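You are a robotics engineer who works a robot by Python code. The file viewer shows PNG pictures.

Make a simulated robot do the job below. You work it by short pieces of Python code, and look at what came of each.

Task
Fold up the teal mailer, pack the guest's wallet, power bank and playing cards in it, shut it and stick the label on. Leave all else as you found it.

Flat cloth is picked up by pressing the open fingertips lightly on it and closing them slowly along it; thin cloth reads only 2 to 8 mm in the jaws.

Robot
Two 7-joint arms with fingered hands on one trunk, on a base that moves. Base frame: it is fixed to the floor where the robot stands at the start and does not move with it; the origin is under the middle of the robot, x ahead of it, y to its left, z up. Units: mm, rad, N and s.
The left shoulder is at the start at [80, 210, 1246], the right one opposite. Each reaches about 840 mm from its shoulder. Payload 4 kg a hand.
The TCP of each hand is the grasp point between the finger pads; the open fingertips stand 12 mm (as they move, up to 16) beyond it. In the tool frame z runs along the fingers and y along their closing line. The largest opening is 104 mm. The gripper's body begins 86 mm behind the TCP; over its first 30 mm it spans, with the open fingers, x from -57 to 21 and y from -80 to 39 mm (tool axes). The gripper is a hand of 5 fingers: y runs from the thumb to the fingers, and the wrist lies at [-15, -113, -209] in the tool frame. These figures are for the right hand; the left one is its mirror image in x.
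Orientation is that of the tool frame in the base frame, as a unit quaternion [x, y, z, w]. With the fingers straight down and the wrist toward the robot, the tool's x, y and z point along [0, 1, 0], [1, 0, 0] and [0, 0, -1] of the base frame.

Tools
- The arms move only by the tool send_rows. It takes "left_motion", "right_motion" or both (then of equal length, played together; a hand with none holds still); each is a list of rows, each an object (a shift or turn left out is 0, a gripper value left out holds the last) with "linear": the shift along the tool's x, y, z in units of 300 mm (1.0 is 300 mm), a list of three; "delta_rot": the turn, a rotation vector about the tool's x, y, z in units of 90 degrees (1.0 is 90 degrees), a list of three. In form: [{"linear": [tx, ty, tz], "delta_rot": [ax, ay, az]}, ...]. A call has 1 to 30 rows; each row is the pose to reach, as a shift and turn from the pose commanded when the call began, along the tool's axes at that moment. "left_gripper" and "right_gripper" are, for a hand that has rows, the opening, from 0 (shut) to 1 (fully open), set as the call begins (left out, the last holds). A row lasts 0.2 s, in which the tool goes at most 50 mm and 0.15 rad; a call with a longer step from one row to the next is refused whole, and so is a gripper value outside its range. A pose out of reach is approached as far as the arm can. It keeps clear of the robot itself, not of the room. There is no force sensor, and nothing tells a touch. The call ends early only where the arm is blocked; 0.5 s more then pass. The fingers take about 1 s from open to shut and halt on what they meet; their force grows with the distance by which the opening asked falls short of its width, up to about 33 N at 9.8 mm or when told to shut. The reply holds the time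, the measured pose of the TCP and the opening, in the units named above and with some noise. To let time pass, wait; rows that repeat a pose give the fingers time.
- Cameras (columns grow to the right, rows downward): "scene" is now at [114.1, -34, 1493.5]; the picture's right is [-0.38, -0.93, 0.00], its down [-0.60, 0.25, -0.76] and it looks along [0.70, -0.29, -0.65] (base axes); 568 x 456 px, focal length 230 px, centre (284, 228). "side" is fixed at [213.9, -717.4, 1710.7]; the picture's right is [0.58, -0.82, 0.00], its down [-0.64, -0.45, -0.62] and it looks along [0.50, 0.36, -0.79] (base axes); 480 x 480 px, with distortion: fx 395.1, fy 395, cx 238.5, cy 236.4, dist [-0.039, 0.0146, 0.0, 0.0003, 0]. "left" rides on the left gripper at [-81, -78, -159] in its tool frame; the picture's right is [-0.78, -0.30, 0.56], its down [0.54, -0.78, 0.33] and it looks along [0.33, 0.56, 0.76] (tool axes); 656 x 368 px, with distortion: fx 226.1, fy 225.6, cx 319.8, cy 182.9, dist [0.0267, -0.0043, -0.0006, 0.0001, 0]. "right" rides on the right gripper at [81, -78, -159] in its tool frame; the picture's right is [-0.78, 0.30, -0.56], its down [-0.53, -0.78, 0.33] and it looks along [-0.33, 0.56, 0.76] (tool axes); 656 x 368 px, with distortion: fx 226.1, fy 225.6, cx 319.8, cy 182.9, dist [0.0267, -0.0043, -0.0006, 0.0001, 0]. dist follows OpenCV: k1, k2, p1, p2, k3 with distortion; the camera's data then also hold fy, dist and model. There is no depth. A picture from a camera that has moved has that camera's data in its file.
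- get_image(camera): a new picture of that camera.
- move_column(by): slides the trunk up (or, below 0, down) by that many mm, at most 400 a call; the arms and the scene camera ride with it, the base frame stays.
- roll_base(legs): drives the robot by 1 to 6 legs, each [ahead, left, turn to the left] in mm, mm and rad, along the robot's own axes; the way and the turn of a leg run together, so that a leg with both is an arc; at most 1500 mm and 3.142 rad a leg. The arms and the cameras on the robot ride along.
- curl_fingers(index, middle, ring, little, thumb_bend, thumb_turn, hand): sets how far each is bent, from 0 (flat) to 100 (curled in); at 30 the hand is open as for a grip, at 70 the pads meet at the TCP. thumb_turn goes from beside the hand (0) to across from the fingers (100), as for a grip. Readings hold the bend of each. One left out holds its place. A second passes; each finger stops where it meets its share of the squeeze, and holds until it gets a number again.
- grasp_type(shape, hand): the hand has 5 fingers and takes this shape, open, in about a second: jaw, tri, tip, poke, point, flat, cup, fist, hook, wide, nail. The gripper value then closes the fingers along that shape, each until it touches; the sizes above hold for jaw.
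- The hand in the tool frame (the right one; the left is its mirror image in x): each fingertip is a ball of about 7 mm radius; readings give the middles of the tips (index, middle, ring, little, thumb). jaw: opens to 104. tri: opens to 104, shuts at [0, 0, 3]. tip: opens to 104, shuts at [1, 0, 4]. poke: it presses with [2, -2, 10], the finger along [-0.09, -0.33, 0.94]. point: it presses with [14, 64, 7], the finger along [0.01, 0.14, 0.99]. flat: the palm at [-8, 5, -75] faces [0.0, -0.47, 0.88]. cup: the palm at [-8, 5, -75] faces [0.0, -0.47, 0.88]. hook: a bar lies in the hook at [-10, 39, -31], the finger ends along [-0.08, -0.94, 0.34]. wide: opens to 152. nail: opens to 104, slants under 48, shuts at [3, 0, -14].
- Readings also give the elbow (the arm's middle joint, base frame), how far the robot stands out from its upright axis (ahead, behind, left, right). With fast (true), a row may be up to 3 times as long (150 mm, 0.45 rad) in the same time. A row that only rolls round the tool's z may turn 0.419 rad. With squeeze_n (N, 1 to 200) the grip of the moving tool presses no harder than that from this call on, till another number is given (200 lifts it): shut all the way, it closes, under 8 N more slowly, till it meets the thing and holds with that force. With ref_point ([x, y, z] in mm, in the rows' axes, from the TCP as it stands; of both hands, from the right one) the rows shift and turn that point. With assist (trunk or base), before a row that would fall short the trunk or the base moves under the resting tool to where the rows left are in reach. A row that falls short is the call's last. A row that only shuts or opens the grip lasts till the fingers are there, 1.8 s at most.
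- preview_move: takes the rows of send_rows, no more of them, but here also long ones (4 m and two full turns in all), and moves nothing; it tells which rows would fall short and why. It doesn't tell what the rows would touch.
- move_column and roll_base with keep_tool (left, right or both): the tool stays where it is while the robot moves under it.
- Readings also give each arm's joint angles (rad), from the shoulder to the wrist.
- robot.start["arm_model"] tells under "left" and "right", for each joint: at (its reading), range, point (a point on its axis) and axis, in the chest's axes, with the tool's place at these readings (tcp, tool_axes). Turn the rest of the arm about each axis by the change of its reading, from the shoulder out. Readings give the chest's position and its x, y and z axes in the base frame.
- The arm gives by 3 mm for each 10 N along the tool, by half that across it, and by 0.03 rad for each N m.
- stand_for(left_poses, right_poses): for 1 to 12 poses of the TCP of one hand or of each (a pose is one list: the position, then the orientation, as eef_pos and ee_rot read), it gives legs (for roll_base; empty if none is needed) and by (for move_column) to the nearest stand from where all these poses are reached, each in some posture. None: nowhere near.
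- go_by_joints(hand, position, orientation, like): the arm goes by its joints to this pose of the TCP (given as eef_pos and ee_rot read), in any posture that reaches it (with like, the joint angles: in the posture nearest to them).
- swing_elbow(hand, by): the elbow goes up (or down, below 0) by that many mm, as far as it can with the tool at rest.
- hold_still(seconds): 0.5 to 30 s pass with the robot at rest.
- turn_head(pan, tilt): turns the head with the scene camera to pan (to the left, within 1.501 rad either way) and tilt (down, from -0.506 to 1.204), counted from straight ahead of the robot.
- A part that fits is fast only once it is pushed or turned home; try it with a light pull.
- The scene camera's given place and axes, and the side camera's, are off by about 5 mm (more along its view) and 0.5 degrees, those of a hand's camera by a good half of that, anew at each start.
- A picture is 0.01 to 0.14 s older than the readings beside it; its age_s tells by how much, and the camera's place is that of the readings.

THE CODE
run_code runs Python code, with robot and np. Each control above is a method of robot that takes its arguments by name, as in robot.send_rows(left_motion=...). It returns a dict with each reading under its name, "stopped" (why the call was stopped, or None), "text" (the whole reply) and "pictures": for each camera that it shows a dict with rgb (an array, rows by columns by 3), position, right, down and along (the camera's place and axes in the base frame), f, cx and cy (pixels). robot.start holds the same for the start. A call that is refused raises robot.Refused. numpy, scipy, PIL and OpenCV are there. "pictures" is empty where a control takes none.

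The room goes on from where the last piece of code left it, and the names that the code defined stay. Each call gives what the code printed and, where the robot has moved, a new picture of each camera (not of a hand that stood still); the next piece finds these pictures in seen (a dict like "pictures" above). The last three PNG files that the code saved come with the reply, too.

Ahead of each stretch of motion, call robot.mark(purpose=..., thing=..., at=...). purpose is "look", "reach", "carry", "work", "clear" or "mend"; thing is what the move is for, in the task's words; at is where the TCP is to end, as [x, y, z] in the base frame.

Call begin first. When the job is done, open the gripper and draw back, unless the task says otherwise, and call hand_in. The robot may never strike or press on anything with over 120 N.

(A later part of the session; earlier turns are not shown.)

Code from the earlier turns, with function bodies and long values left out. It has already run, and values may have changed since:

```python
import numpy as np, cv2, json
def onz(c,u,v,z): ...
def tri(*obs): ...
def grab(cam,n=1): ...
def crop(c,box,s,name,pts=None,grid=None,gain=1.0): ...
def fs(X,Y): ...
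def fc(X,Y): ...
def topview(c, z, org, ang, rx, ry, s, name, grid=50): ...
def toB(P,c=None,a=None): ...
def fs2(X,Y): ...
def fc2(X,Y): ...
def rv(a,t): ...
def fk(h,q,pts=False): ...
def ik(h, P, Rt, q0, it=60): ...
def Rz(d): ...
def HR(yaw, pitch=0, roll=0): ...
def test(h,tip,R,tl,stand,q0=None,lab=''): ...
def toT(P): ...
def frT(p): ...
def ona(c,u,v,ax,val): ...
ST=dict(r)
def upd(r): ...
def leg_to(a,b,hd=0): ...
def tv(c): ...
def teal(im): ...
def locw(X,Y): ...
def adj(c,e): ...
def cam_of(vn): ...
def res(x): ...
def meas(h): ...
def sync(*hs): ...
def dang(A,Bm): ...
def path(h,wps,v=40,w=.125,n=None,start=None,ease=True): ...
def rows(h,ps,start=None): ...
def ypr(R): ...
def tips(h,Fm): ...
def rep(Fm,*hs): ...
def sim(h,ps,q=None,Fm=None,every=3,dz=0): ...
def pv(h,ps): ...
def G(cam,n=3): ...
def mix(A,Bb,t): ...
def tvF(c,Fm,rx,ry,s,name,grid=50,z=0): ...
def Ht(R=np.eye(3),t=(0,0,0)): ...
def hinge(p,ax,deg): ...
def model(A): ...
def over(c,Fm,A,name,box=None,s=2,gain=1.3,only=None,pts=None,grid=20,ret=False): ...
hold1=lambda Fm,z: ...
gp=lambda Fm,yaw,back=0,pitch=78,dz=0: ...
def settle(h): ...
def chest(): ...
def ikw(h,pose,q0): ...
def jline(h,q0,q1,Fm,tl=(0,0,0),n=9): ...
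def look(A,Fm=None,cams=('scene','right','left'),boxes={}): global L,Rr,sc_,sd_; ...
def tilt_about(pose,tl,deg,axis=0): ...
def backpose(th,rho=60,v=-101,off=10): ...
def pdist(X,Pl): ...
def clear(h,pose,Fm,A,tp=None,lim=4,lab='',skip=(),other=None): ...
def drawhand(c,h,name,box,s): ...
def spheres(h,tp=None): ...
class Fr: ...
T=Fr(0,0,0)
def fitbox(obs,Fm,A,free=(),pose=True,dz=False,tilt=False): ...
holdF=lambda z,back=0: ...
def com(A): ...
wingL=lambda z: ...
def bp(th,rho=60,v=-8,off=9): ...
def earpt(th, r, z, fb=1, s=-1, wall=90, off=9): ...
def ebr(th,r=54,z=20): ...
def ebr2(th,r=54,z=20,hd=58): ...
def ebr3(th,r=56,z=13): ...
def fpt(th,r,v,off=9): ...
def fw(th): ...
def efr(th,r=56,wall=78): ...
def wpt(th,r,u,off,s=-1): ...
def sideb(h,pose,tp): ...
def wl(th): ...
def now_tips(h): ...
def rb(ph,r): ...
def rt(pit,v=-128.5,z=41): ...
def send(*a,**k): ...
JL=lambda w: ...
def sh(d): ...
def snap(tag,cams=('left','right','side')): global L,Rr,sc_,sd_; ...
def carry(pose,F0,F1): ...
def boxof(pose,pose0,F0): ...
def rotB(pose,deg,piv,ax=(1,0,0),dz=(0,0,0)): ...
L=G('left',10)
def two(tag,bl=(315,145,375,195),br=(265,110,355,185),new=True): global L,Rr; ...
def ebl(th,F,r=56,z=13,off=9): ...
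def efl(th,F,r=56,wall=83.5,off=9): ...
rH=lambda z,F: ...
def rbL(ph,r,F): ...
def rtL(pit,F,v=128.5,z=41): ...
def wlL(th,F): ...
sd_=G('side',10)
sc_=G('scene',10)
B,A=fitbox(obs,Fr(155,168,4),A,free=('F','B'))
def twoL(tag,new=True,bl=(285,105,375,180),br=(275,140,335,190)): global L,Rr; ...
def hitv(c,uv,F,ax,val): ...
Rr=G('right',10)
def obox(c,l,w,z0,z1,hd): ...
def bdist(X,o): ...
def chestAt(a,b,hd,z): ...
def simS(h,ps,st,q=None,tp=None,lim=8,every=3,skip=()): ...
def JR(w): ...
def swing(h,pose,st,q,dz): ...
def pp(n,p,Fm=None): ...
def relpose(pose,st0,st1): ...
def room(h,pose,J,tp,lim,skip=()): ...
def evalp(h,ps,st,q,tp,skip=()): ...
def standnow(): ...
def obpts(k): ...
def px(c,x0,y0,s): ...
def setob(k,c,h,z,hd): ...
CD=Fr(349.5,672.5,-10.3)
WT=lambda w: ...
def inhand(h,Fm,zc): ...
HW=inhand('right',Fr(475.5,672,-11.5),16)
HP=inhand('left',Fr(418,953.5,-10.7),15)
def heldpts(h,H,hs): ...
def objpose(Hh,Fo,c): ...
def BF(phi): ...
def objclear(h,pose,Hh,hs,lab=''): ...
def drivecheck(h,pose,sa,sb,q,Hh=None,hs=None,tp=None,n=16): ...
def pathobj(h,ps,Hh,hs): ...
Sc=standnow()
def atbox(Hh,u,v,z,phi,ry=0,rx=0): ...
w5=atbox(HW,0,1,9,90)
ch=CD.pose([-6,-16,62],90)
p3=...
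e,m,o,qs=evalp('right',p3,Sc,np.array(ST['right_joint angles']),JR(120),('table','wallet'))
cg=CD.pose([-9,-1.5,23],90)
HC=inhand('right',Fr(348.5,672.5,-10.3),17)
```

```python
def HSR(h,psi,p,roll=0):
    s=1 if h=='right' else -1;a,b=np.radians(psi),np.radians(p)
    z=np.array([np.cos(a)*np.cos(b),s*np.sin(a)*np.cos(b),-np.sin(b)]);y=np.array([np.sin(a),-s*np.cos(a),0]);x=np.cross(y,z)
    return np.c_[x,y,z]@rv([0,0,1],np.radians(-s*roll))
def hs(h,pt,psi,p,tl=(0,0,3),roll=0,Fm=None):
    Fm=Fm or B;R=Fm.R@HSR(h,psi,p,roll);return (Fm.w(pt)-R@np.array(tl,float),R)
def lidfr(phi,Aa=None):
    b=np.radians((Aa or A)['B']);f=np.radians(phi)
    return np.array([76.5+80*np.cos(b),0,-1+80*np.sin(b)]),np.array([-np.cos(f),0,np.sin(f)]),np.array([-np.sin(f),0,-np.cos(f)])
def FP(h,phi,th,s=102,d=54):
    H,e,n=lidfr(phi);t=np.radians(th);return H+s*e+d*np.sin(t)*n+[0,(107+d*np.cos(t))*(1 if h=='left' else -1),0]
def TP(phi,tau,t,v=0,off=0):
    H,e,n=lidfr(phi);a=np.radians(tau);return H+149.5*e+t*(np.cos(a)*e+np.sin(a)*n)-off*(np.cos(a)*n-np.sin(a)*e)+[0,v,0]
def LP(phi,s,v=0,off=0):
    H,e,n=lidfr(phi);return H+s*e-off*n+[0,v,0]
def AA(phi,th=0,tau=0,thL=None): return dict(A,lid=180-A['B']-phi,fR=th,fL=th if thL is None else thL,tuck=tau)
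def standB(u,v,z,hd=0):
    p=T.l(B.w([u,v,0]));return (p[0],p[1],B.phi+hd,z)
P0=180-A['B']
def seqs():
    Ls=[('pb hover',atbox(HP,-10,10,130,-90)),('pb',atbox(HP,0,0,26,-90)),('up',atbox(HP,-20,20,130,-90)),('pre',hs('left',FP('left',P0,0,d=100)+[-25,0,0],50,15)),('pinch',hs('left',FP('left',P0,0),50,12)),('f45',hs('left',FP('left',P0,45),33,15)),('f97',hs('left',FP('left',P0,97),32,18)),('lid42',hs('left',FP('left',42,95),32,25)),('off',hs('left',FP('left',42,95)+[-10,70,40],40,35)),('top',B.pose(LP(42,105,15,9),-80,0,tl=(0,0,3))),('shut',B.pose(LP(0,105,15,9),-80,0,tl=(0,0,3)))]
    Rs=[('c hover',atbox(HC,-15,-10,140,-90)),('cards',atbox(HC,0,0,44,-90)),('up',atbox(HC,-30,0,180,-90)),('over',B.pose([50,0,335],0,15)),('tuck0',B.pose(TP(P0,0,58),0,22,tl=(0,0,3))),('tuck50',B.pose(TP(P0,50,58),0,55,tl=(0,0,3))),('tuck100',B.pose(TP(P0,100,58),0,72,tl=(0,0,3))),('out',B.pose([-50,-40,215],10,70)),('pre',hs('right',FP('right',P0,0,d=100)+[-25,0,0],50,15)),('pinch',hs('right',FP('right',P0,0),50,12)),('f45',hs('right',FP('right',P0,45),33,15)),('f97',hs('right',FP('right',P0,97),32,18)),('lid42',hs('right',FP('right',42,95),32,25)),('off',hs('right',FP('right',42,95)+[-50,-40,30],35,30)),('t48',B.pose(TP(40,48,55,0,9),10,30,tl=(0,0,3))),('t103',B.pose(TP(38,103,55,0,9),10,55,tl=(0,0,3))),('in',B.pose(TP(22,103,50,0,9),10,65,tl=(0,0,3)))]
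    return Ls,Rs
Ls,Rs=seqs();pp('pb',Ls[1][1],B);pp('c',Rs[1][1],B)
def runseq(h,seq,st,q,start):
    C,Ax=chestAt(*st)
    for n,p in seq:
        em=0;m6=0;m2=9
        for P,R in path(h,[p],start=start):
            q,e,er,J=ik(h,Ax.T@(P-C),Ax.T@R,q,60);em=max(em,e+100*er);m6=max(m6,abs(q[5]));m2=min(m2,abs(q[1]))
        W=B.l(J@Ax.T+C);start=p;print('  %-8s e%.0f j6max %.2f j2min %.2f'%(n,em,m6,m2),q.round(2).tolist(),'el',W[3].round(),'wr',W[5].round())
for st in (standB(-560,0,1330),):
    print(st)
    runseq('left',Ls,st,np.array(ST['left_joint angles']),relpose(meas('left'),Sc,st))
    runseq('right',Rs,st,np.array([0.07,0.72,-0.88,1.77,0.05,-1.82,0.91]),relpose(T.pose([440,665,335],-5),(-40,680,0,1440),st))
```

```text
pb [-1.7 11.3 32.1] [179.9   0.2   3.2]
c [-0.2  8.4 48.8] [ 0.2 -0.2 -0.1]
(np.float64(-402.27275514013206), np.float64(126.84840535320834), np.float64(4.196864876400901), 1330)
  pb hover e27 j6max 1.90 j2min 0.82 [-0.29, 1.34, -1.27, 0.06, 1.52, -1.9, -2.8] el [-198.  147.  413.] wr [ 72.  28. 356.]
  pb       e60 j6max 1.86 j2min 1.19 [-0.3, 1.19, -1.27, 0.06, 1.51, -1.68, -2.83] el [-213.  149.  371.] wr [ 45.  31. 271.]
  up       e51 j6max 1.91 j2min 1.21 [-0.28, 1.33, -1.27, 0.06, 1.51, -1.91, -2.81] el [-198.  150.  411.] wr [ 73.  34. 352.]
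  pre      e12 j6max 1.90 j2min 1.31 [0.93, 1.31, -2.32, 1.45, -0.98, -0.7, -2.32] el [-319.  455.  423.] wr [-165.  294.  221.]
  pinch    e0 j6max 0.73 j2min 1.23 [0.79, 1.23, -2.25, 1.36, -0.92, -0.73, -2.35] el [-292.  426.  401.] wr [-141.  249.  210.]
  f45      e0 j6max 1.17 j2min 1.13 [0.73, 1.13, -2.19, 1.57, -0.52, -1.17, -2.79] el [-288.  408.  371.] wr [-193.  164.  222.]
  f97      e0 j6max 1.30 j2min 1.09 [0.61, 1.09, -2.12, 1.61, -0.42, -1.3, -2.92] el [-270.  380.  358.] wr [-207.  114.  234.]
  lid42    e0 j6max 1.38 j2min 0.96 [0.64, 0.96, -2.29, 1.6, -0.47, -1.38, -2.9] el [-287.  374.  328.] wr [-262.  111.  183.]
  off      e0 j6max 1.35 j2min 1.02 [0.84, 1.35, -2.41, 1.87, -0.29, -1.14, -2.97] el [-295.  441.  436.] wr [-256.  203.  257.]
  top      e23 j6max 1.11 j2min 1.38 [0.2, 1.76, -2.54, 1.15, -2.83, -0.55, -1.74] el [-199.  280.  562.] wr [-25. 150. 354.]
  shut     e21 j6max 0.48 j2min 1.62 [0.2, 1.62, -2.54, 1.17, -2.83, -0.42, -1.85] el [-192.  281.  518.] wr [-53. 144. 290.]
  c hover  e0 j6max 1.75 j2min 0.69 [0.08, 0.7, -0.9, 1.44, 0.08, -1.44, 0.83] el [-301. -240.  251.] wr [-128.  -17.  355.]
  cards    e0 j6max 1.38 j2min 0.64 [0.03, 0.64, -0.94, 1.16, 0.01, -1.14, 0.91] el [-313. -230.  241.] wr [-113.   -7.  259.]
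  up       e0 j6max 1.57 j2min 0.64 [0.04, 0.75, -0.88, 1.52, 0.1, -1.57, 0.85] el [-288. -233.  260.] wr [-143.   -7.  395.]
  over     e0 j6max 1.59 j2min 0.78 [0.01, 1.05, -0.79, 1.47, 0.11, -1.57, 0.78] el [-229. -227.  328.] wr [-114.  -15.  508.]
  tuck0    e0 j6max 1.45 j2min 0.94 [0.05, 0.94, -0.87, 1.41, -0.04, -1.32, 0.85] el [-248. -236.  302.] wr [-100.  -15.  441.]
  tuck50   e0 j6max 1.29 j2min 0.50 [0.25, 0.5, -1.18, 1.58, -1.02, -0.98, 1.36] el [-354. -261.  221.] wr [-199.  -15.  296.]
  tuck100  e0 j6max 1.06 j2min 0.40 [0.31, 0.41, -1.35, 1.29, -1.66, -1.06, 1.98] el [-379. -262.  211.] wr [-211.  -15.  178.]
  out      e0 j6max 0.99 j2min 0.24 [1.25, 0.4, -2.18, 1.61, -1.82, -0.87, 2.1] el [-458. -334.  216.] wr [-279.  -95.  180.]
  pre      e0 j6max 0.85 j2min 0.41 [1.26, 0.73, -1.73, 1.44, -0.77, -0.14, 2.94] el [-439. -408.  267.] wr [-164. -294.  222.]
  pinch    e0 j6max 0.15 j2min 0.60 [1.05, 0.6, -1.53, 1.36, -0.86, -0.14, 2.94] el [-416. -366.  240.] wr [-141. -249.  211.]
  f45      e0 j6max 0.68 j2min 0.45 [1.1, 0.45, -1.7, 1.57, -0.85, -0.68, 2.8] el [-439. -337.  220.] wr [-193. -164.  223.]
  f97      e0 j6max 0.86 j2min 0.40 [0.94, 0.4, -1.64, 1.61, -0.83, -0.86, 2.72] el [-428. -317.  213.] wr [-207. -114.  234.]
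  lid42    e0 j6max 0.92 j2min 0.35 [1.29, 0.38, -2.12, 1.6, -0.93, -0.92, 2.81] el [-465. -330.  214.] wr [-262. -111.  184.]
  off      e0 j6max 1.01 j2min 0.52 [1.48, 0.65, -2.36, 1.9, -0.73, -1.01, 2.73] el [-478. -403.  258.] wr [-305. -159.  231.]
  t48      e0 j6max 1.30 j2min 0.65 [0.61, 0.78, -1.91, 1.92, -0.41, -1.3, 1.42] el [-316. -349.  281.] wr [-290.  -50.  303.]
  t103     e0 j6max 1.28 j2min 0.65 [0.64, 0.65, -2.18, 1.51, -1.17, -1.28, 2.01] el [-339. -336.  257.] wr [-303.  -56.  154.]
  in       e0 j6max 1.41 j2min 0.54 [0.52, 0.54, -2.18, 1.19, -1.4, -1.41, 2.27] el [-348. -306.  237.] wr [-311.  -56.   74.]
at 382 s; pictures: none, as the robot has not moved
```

```python
def seqs():
    fl=lambda h:[('pre',hs(h,FP(h,P0,0,d=95)+[-20,0,10],50,28)),('pinch',hs(h,FP(h,P0,0),50,26)),('f45',hs(h,FP(h,P0,45),35,26)),('f97',hs(h,FP(h,P0,97),33,26)),('lid42',hs(h,FP(h,42,95),33,30))]
    Ls=[('pb hover',atbox(HP,-10,10,130,85)),('pb',atbox(HP,0,0,26,90)),('up',atbox(HP,-25,25,130,85))]+fl('left')+[('off',hs('left',FP('left',42,95)+[-10,60,60],40,45)),('top',B.pose(LP(42,105,15,9),-50,25,tl=(0,0,3))),('shut',B.pose(LP(0,105,15,9),-50,15,tl=(0,0,3)))]
    Rs=[('c hover',atbox(HC,-15,-10,140,-90)),('cards',atbox(HC,0,0,44,-90)),('up',atbox(HC,-30,0,180,-90)),('over',B.pose([50,0,335],0,15)),('tuck0',B.pose(TP(P0,0,58),0,22,tl=(0,0,3))),('tuck50',B.pose(TP(P0,50,58),0,55,tl=(0,0,3))),('tuck100',B.pose(TP(P0,100,58),0,72,tl=(0,0,3))),('out',B.pose([-50,-40,215],10,70))]+fl('right')+[('off',hs('right',FP('right',42,95)+[-50,-40,30],35,35)),('t48',B.pose(TP(40,48,55,0,9),25,30,tl=(0,0,3))),('t103',B.pose(TP(38,103,55,0,9),25,50,tl=(0,0,3))),('in',B.pose(TP(22,103,50,0,9),25,55,tl=(0,0,3)))]
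    return Ls,Rs
Ls,Rs=seqs();pp('pb',Ls[1][1],B)
for st in (standB(-560,0,1330),standB(-580,0,1260)):
    print(st)
    runseq('left',Ls,st,np.array(ST['left_joint angles']),relpose(meas('left'),Sc,st))
    runseq('right',Rs,st,np.array([0.07,0.72,-0.88,1.77,0.05,-1.82,0.91]),relpose(T.pose([440,665,335],-5),(-40,680,0,1440),st))
```

```text
pb [  1.7 -11.3  32.1] [-0.1  0.2  3.2]
(np.float64(-402.27275514013206), np.float64(126.84840535320834), np.float64(4.196864876400901), 1330)
  pb hover e0 j6max 1.45 j2min 0.71 [0.15, 0.81, -1.13, 1.39, 0.2, -1.37, 0.87] el [-276.  261.  276.] wr [-123.   12.  346.]
  pb       e0 j6max 1.33 j2min 0.74 [0.03, 0.74, -1.15, 1.07, 0.08, -1.13, 1.05] el [-288.  236.  260.] wr [-112.   -8.  242.]
  up       e0 j6max 1.40 j2min 0.73 [0.23, 0.76, -1.15, 1.48, 0.18, -1.4, 0.85] el [-290.  274.  266.] wr [-138.   27.  346.]
  pre      e0 j6max 1.37 j2min 0.32 [0.88, 0.32, -0.86, 1.56, 0.51, -0.6, 0.98] el [-440.  284.  199.] wr [-150.  278.  277.]
  pinch    e0 j6max 0.55 j2min 0.33 [0.71, 0.34, -0.82, 1.47, 0.36, -0.5, 1.17] el [-424.  280.  201.] wr [-132.  239.  261.]
  f45      e0 j6max 0.62 j2min 0.12 [0.43, 0.12, -0.64, 1.65, -0.44, -0.62, 1.82] el [-467.  230.  188.] wr [-183.  165.  262.]
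  f97      e0 j6max 0.75 j2min 0.12 [0.29, 0.12, -0.69, 1.66, -0.69, -0.75, 2.1] el [-467.  229.  188.] wr [-199.  113.  262.]
  lid42    e0 j6max 0.72 j2min 0.02 [0.34, -0.15, -0.65, 1.64, -0.92, -0.57, 2.18] el [-542.  203.  193.] wr [-255.  111.  200.]
  off      e0 j6max 0.96 j2min 0.04 [0.34, -0.04, -0.46, 1.94, -0.25, -0.96, 1.29] el [-514.  209.  189.] wr [-239.  179.  307.]
  top      e0 j6max 0.93 j2min 0.01 [0.31, 0.43, -0.57, 1.45, 0.9, -0.93, -0.74] el [-380.  255.  209.] wr [-106.  172.  300.]
  shut     e0 j6max 0.95 j2min 0.36 [0.3, 0.36, -0.62, 1.41, 0.74, -0.95, -0.68] el [-398.  248.  202.] wr [-121.  151.  264.]
  c hover  e0 j6max 1.75 j2min 0.69 [0.08, 0.7, -0.9, 1.44, 0.08, -1.44, 0.83] el [-301. -240.  251.] wr [-128.  -17.  355.]
  cards    e0 j6max 1.38 j2min 0.64 [0.03, 0.64, -0.94, 1.16, 0.01, -1.14, 0.91] el [-313. -230.  241.] wr [-113.   -7.  259.]
  up       e0 j6max 1.57 j2min 0.64 [0.04, 0.75, -0.88, 1.52, 0.1, -1.57, 0.85] el [-288. -233.  260.] wr [-143.   -7.  395.]
  over     e0 j6max 1.59 j2min 0.78 [0.01, 1.05, -0.79, 1.47, 0.11, -1.57, 0.78] el [-229. -227.  328.] wr [-114.  -15.  508.]
  tuck0    e0 j6max 1.45 j2min 0.94 [0.05, 0.94, -0.87, 1.41, -0.04, -1.32, 0.85] el [-248. -236.  302.] wr [-100.  -15.  441.]
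  tuck50   e0 j6max 1.29 j2min 0.50 [0.25, 0.5, -1.18, 1.58, -1.02, -0.98, 1.36] el [-354. -261.  221.] wr [-199.  -15.  296.]
  tuck100  e0 j6max 1.06 j2min 0.40 [0.31, 0.41, -1.35, 1.29, -1.66, -1.06, 1.98] el [-379. -262.  211.] wr [-211.  -15.  178.]
  out      e0 j6max 0.99 j2min 0.24 [1.25, 0.4, -2.18, 1.61, -1.82, -0.87, 2.1] el [-458. -334.  216.] wr [-279.  -95.  180.]
  pre      e0 j6max 0.84 j2min 0.40 [1.16, 0.89, -1.72, 1.55, 0.05, -0.41, 2.18] el [-407. -432.  301.] wr [-150. -278.  277.]
  pinch    e0 j6max 0.42 j2min 0.77 [1.01, 0.77, -1.59, 1.47, -0.07, -0.42, 2.21] el [-388. -397.  273.] wr [-132. -239.  261.]
  f45      e0 j6max 0.76 j2min 0.42 [1.01, 0.42, -1.51, 1.65, -0.48, -0.76, 2.28] el [-435. -323.  214.] wr [-183. -165.  262.]
  f97      e0 j6max 0.90 j2min 0.35 [0.84, 0.35, -1.45, 1.66, -0.64, -0.9, 2.37] el [-430. -297.  206.] wr [-199. -113.  262.]
  lid42    e0 j6max 0.87 j2min 0.19 [1.43, 0.28, -2.11, 1.64, -0.84, -0.86, 2.53] el [-486. -303.  203.] wr [-255. -111.  201.]
  off      e0 j6max 1.02 j2min 0.43 [1.56, 0.56, -2.32, 1.93, -0.63, -1.02, 2.48] el [-494. -381.  242.] wr [-298. -154.  247.]
  t48      e0 j6max 1.01 j2min 0.57 [0.76, 0.98, -2.03, 1.96, -0.31, -0.95, 1.44] el [-310. -397.  329.] wr [-270. -100.  303.]
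  t103     e0 j6max 0.90 j2min 0.68 [0.96, 0.68, -2.22, 1.61, -1.31, -0.77, 2.03] el [-381. -381.  263.] wr [-278. -113.  175.]
  in       e0 j6max 0.88 j2min 0.61 [0.94, 0.61, -2.27, 1.41, -1.59, -0.88, 2.31] el [-387. -365.  249.] wr [-287. -114.  116.]
(np.float64(-422.2191247962014), np.float64(125.38473278294641), np.float64(4.196864876400901), 1260)
  pb hover e0 j6max 1.48 j2min 0.79 [0.13, 0.99, -1.09, 1.39, 0.35, -1.48, 0.85] el [-260.  261.  247.] wr [-123.   12.  346.]
  pb       e0 j6max 1.45 j2min 0.87 [0.06, 0.87, -1.15, 1.16, 0.21, -1.26, 1.0] el [-279.  241.  219.] wr [-112.   -8.  242.]
  up       e0 j6max 1.52 j2min 0.88 [0.19, 0.96, -1.1, 1.49, 0.34, -1.52, 0.84] el [-270.  274.  238.] wr [-138.   27.  346.]
  pre      e0 j6max 1.49 j2min 0.48 [0.74, 0.48, -0.74, 1.62, 0.46, -0.78, 1.14] el [-419.  305.  145.] wr [-150.  278.  277.]
  pinch    e0 j6max 0.73 j2min 0.48 [0.6, 0.49, -0.73, 1.54, 0.34, -0.69, 1.28] el [-405.  294.  146.] wr [-132.  239.  261.]
  f45      e0 j6max 0.85 j2min 0.30 [0.39, 0.3, -0.64, 1.73, -0.3, -0.85, 1.77] el [-438.  250.  127.] wr [-183.  165.  262.]
  f97      e0 j6max 0.96 j2min 0.29 [0.25, 0.29, -0.67, 1.75, -0.51, -0.96, 1.97] el [-435.  240.  126.] wr [-199.  113.  262.]
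  lid42    e0 j6max 0.94 j2min 0.01 [0.31, -0.01, -0.68, 1.79, -0.69, -0.8, 1.97] el [-524.  217.  118.] wr [-255.  111.  200.]
  off      e0 j6max 1.25 j2min 0.00 [0.41, 0.2, -0.58, 2.01, -0.18, -1.25, 1.34] el [-467.  238.  120.] wr [-239.  179.  307.]
  top      e0 j6max 1.21 j2min 0.18 [0.47, 0.7, -0.87, 1.48, 1.0, -0.92, -0.47] el [-345.  308.  181.] wr [-106.  172.  300.]
  shut     e0 j6max 0.98 j2min 0.63 [0.48, 0.63, -0.96, 1.48, 0.85, -0.98, -0.41] el [-362.  302.  168.] wr [-121.  151.  264.]
  c hover  e0 j6max 1.78 j2min 0.74 [0.03, 0.86, -0.82, 1.43, 0.18, -1.57, 0.78] el [-284. -231.  213.] wr [-128.  -17.  355.]
  cards    e0 j6max 1.52 j2min 0.75 [0.01, 0.75, -0.87, 1.23, 0.1, -1.3, 0.83] el [-307. -226.  191.] wr [-113.   -7.  259.]
  up       e0 j6max 1.70 j2min 0.77 [-0.01, 0.93, -0.79, 1.49, 0.2, -1.7, 0.8] el [-271. -222.  227.] wr [-143.   -7.  395.]
  over     e0 j6max 1.70 j2min 0.96 [-0.03, 1.25, -0.71, 1.35, 0.2, -1.63, 0.71] el [-222. -213.  309.] wr [-114.  -15.  508.]
  tuck0    e0 j6max 1.51 j2min 1.12 [0.0, 1.12, -0.79, 1.33, 0.07, -1.39, 0.77] el [-238. -224.  275.] wr [-100.  -15.  441.]
  tuck50   e0 j6max 1.36 j2min 0.69 [0.19, 0.69, -1.11, 1.64, -0.77, -1.07, 1.2] el [-326. -262.  181.] wr [-199.  -15.  296.]
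  tuck100  e0 j6max 1.03 j2min 0.51 [0.29, 0.51, -1.29, 1.44, -1.46, -1.0, 1.77] el [-371. -268.  154.] wr [-211.  -15.  178.]
  out      e0 j6max 0.94 j2min 0.29 [1.19, 0.35, -1.96, 1.78, -1.64, -0.67, 1.84] el [-478. -317.  139.] wr [-279.  -96.  180.]
  pre      e0 j6max 0.64 j2min 0.29 [1.07, 0.87, -1.43, 1.62, 0.4, -0.59, 1.77] el [-410. -419.  223.] wr [-150. -278.  277.]
  pinch    e0 j6max 0.59 j2min 0.79 [0.91, 0.79, -1.34, 1.54, 0.24, -0.58, 1.85] el [-388. -387.  205.] wr [-132. -239.  261.]
  f45      e0 j6max 0.92 j2min 0.51 [0.79, 0.51, -1.23, 1.73, -0.28, -0.92, 2.09] el [-415. -323.  154.] wr [-183. -165.  262.]
  f97      e0 j6max 1.07 j2min 0.49 [0.62, 0.49, -1.21, 1.75, -0.44, -1.07, 2.22] el [-404. -302.  150.] wr [-199. -113.  262.]
  lid42    e0 j6max 1.05 j2min 0.09 [1.11, -0.09, -1.41, 1.79, -0.68, -0.74, 1.87] el [-534. -190.  120.] wr [-255. -111.  201.]
  off      e0 j6max 0.81 j2min 0.22 [0.88, -0.29, -0.97, 2.07, -0.4, -0.81, 1.33] el [-576. -146.  134.] wr [-298. -154.  247.]
  t48      e0 j6max 1.00 j2min 0.02 [0.45, 0.22, -0.99, 2.04, -0.01, -1.0, 0.21] el [-460. -249.  123.] wr [-270. -100.  303.]
  t103     e0 j6max 0.85 j2min 0.06 [0.35, -0.14, -0.67, 1.79, 0.6, -0.2, -0.68] el [-560. -201.  123.] wr [-278. -113.  174.]
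  in       e0 j6max 0.16 j2min 0.18 [-1.05, -0.18, 0.52, 1.63, 0.66, 0.16, -0.57] el [-546. -266.  126.] wr [-287. -115.  116.]
at 382 s; pictures: none, as the robot has not moved
```

```python
SL=standB(-595,0,1440);print(SL)
rt3=T.pose([262,500,255],55)
pr=path('right',[CD.pose([-6,-12,55],90),T.pose([325,570,130],74),rt3],v=36)
e,m,o,qs=evalp('right',pr,Sc,np.array(ST['right_joint angles']),None,('cards','tray','wallet'));print(e,m,o,qs[-1].round(2),pathobj('right',pr,HC,(45.5,33,10)))
d1=drivecheck('right',rt3,Sc,SL,qs[-1],HC,(45.5,33,10));d2=drivecheck('left',meas('left'),Sc,SL,np.array(ST['left_joint angles']),HP,(68.5,34.5,8));print(d1,d2)
pp('r at SL',relpose(rt3,Sc,SL),B);pp('l at SL',relpose(meas('left'),Sc,SL),B)
```

```text
(np.float64(-437.17890203825334), np.float64(124.28697835524997), np.float64(4.196864876400901), 1440)
0.1086672213869816 0.44683154621769616 {'cam:card': 38} [-0.7  0.1  0.6  2.   0.3 -1.6 -0.6] {}
{} {}
r at SL [-190.3  -73.3  255.2] [44.8 -0.  -0. ]
l at SL [-121.9  283.6  323.7] [-39.5   0.    0.1]
at 382 s; pictures: none, as the robot has not moved
```

```python
send(right=pr);rep(T,'right')
d1=drivecheck('right',meas('right'),Sc,SL,np.array(ST['right_joint angles']),HC,(45.5,33,10));print(d1)
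if not d1 and ST['right_width']>55:
    robot.mark(purpose='carry',thing='power bank and playing cards',at=atbox(HP,0,0,26,90)[0].tolist())
    r=upd(robot.roll_base(legs=[leg_to(*SL[:3])]));print(r['stopped']);sync();print(standnow())
    r=upd(robot.move_column(by=-120));print(r['stopped']);sync();SL=standnow();print(SL);rep(B)
    snap('SL',('left','right','side','scene'))
    over(sd_,B,A,'a.png',box=(230,230,480,480),s=4.5);over(L,B,A,'b.png',pts=heldpts('left',HP,(68.5,34.5,8)));over(sc_,B,A,'c.png',box=(190,100,380,290),s=6)
```

```text
right tcp [263.4 501.  252.9] ypr [55.   0.3  0.3] dev [ 1.4  1.  -2.1] 0.006 w 59.9 [48.0, 48.0, 48.0, 53.0, 46.0, 100.0] 
   tips [[279.4, 534.9, 249.7], [293.4, 524.4, 249.3], [307.7, 513.4, 253.1], [316.8, 502.5, 265.5], [240.7, 467.6, 249.6]] 
   q [-0.717, 0.108, 0.579, 1.998, 0.323, -1.552, -0.571] elbow [-32.6 328.4 297.6]
{}
None
(np.float64(-428.4860564515519), np.float64(120.27287536549709), 3.575781685239732, np.float64(1439.0))
None
(np.float64(-428.6121576727291), np.float64(121.06917837441866), 3.575781685239732, np.float64(1321.6))
left tcp [-113.3  271.1  204.4] ypr [-40.3   0.    0.1] dev [0. 0. 0.] 0.000 w 62.2 [47.0, 47.0, 47.0, 52.0, 46.0, 100.0] 
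   tips [[-88.7, 242.0, 200.2], [-77.9, 255.3, 200.4], [-67.4, 267.6, 203.7], [-61.4, 282.7, 216.6], [-143.6, 296.6, 201.2]] 
   q [1.213, 0.799, -1.07, 1.749, 1.115, -1.485, -0.497] elbow [-319.1  540.4  261.1]
right tcp [-183.7  -82.3  131.8] ypr [44.3 -0.1  0.3] dev [0. 0. 0.] 0.000 w 59.9 [48.0, 48.0, 49.0, 53.0, 46.0, 100.0] 
   tips [[-161.6, -52.0, 128.4], [-149.8, -64.9, 128.0], [-139.0, -75.9, 131.5], [-130.8, -90.8, 144.1], [-212.3, -110.9, 128.8]] 
   q [-0.71, 0.106, 0.569, 1.991, 0.321, -1.548, -0.571] elbow [-337.6  -68.5  176.5]
at 390 s; pictures: scene, right, left, side, a.png, b.png, c.png
```

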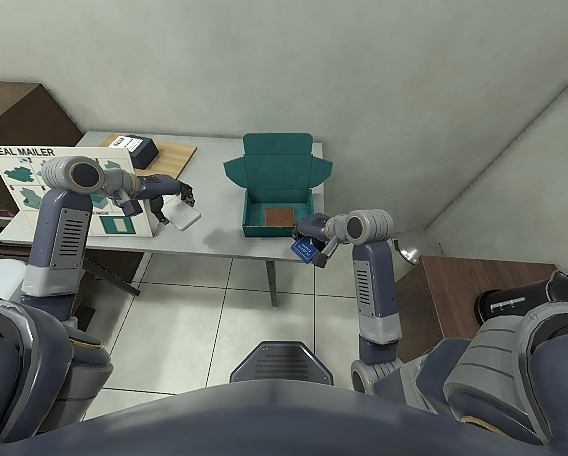

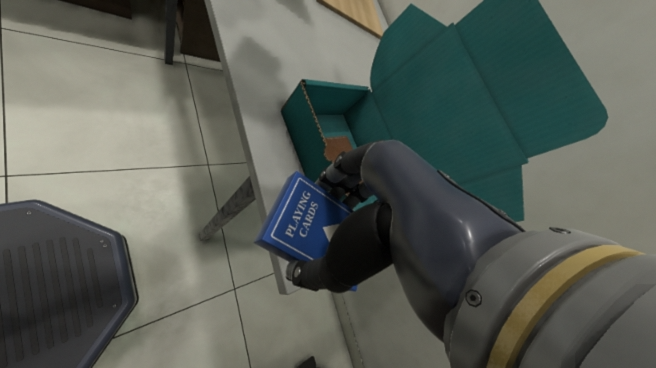

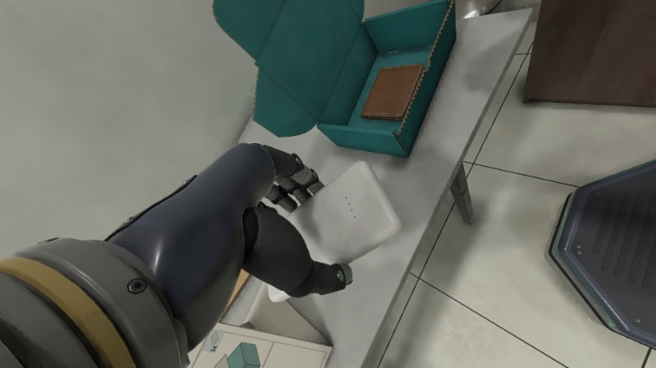

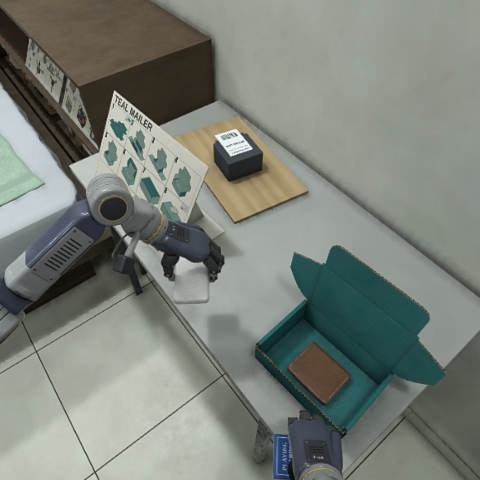

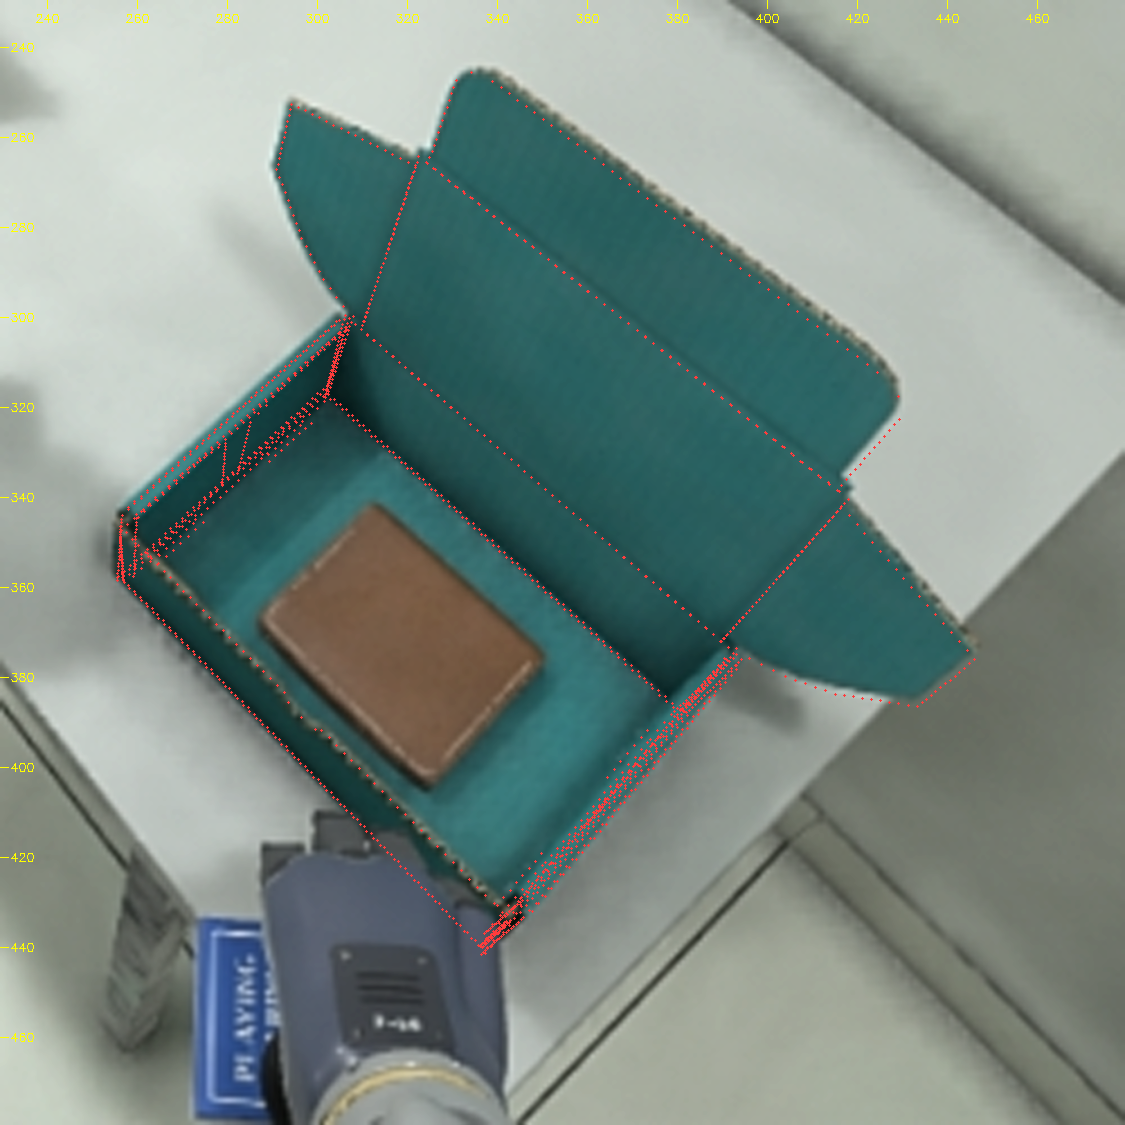

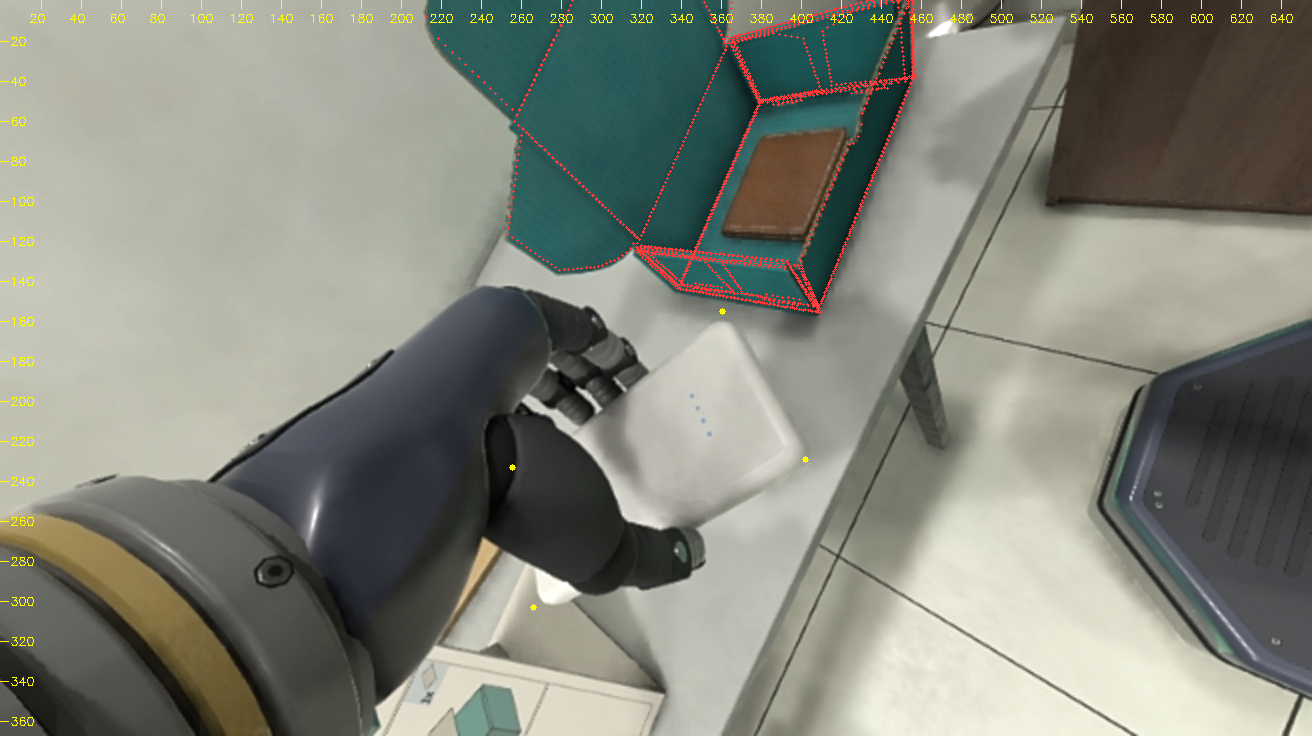

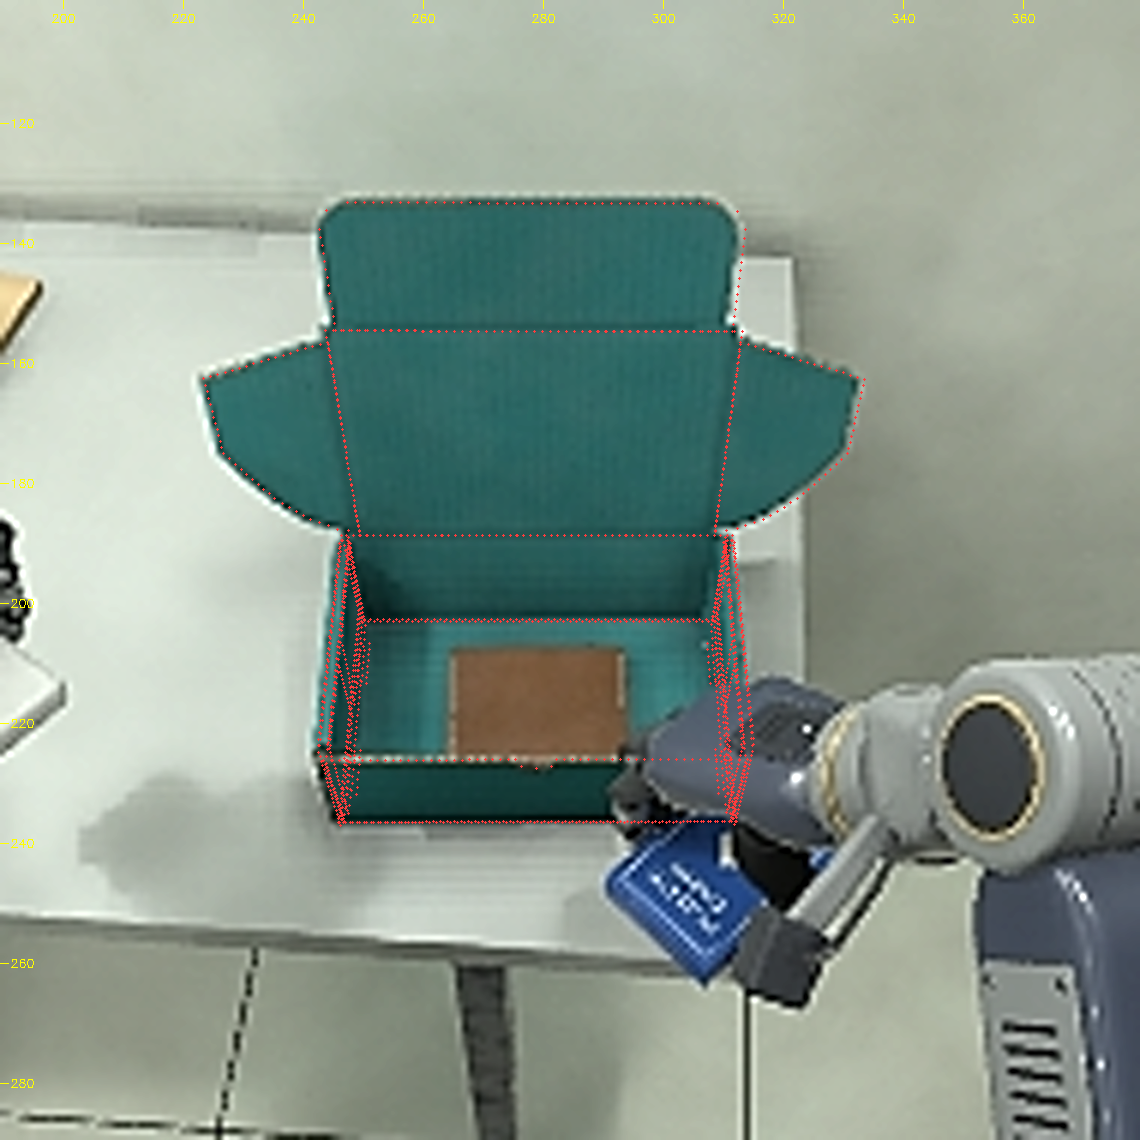

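```python
B=Fr(156.1,169.2,4.2)
def pathclear(h,ps,Aa,tp=None,other=None,lim=12,skip=(),Fm=None):
    import io,contextlib,ast
    w={}
    for i,p in enumerate(ps):
        f=io.StringIO()
        with contextlib.redirect_stdout(f): clear(h,p,Fm or B,Aa[i] if isinstance(Aa,list) else Aa,tp,lim=lim,skip=skip,other=None if other is None else ((other[0][min(i,len(other[0])-1)] if isinstance(other[0],list) else other[0]),other[1]))
        for k,v in ast.literal_eval(f.getvalue().strip()).items():
            if v<w.get(k,(99,))[0]: w[k]=(v,i)
    return w
pl=path('left',[atbox(HP,-25,110,140,72),atbox(HP,-6,8,105,89),atbox(HP,-3,0,42,90)],v=34)
o=pathclear('left',pl,A,None,(meas('right'),None));o2=pathobj('left',pl,HP,(68.5,34.5,8));print(o,o2)
e,m,o3,qs=evalp('left',pl,SL,np.array(ST['left_joint angles']),None,('table',));print(e,m,o3,qs[-1].round(2))
```

```text
{'cam:other palm': (21, 10)} {}
0.08491961896230593 0.5627144945222249 {} [ 0.1  0.8 -1.1  1.1  0.1 -1.1  1. ]
at 390 s; pictures: none, as the robot has not moved
```

```python
rw=atbox(HC,-170,-135,135,-75);pr=path('right',[rw],n=len(pl))
print(pathclear('left',pl,A,None,(pr,None)),pathclear('right',pr,A),evalp('right',pr,SL,np.array(ST['right_joint angles']),None)[:3])
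robot.mark(purpose='carry',thing='power bank',at=atbox(HP,-3,0,26,90)[0].tolist())
send(left=pl,right=pr);rep(B)
snap('pbLow',('left','right','side'))
P_,R_=meas('left');print(B.l(P_+R_@HP[0]),B.l(heldpts('left',HP,(68.5,34.5,-8))))
over(L,B,A,'a.png',box=(200,60,560,368),s=4,pts=heldpts('left',HP,(68.5,34.5,8)),only=('base',));over(Rr,B,A,'b.png',pts=heldpts('left',HP,(68.5,34.5,8)),only=('base',))
```

```text
{'cam:other midP': (23, 11)} {} (np.float64(0.05950006581069765), np.float64(0.468083574787836), {})
left tcp [  0.  -12.1  49.1] ypr [0.1 0.1 3.4] dev [ 1.3 -0.8  1. ] 0.005 w 62.1 [47.0, 47.0, 47.0, 52.0, 46.0, 100.0] 
   tips [[37.5, -18.1, 44.6], [37.2, -1.1, 45.8], [37.2, 14.9, 50.1], [32.0, 29.5, 63.8], [-39.7, -12.1, 45.9]] 
   q [0.044, 0.785, -1.094, 1.077, 0.113, -1.164, 0.981] elbow [-161.8  373.4  259.7]
right tcp [-173.4 -125.9  140.8] ypr [15.3 -0.1 -0.1] dev [-1.1  1.1  1. ] 0.003 w 59.9 [48.0, 48.0, 49.0, 53.0, 46.0, 100.0] 
   tips [[-139.4, -110.1, 137.3], [-135.3, -127.1, 137.1], [-131.3, -141.9, 140.7], [-131.3, -158.8, 153.4], [-212.2, -137.1, 137.8]] 
   q [-0.74, 0.044, 0.545, 2.086, 0.03, -1.48, -0.08] elbow [-347.   -81.   177.7]
[-1.7 -0.7 43. ] [[ 33.  -69.1  34.8]
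 [ 32.6  67.9  35.3]
 [-36.4  67.7  35.3]
 [-36.  -69.3  34.8]]
at 393 s; pictures: scene, right, left, side, a.png, b.png
```

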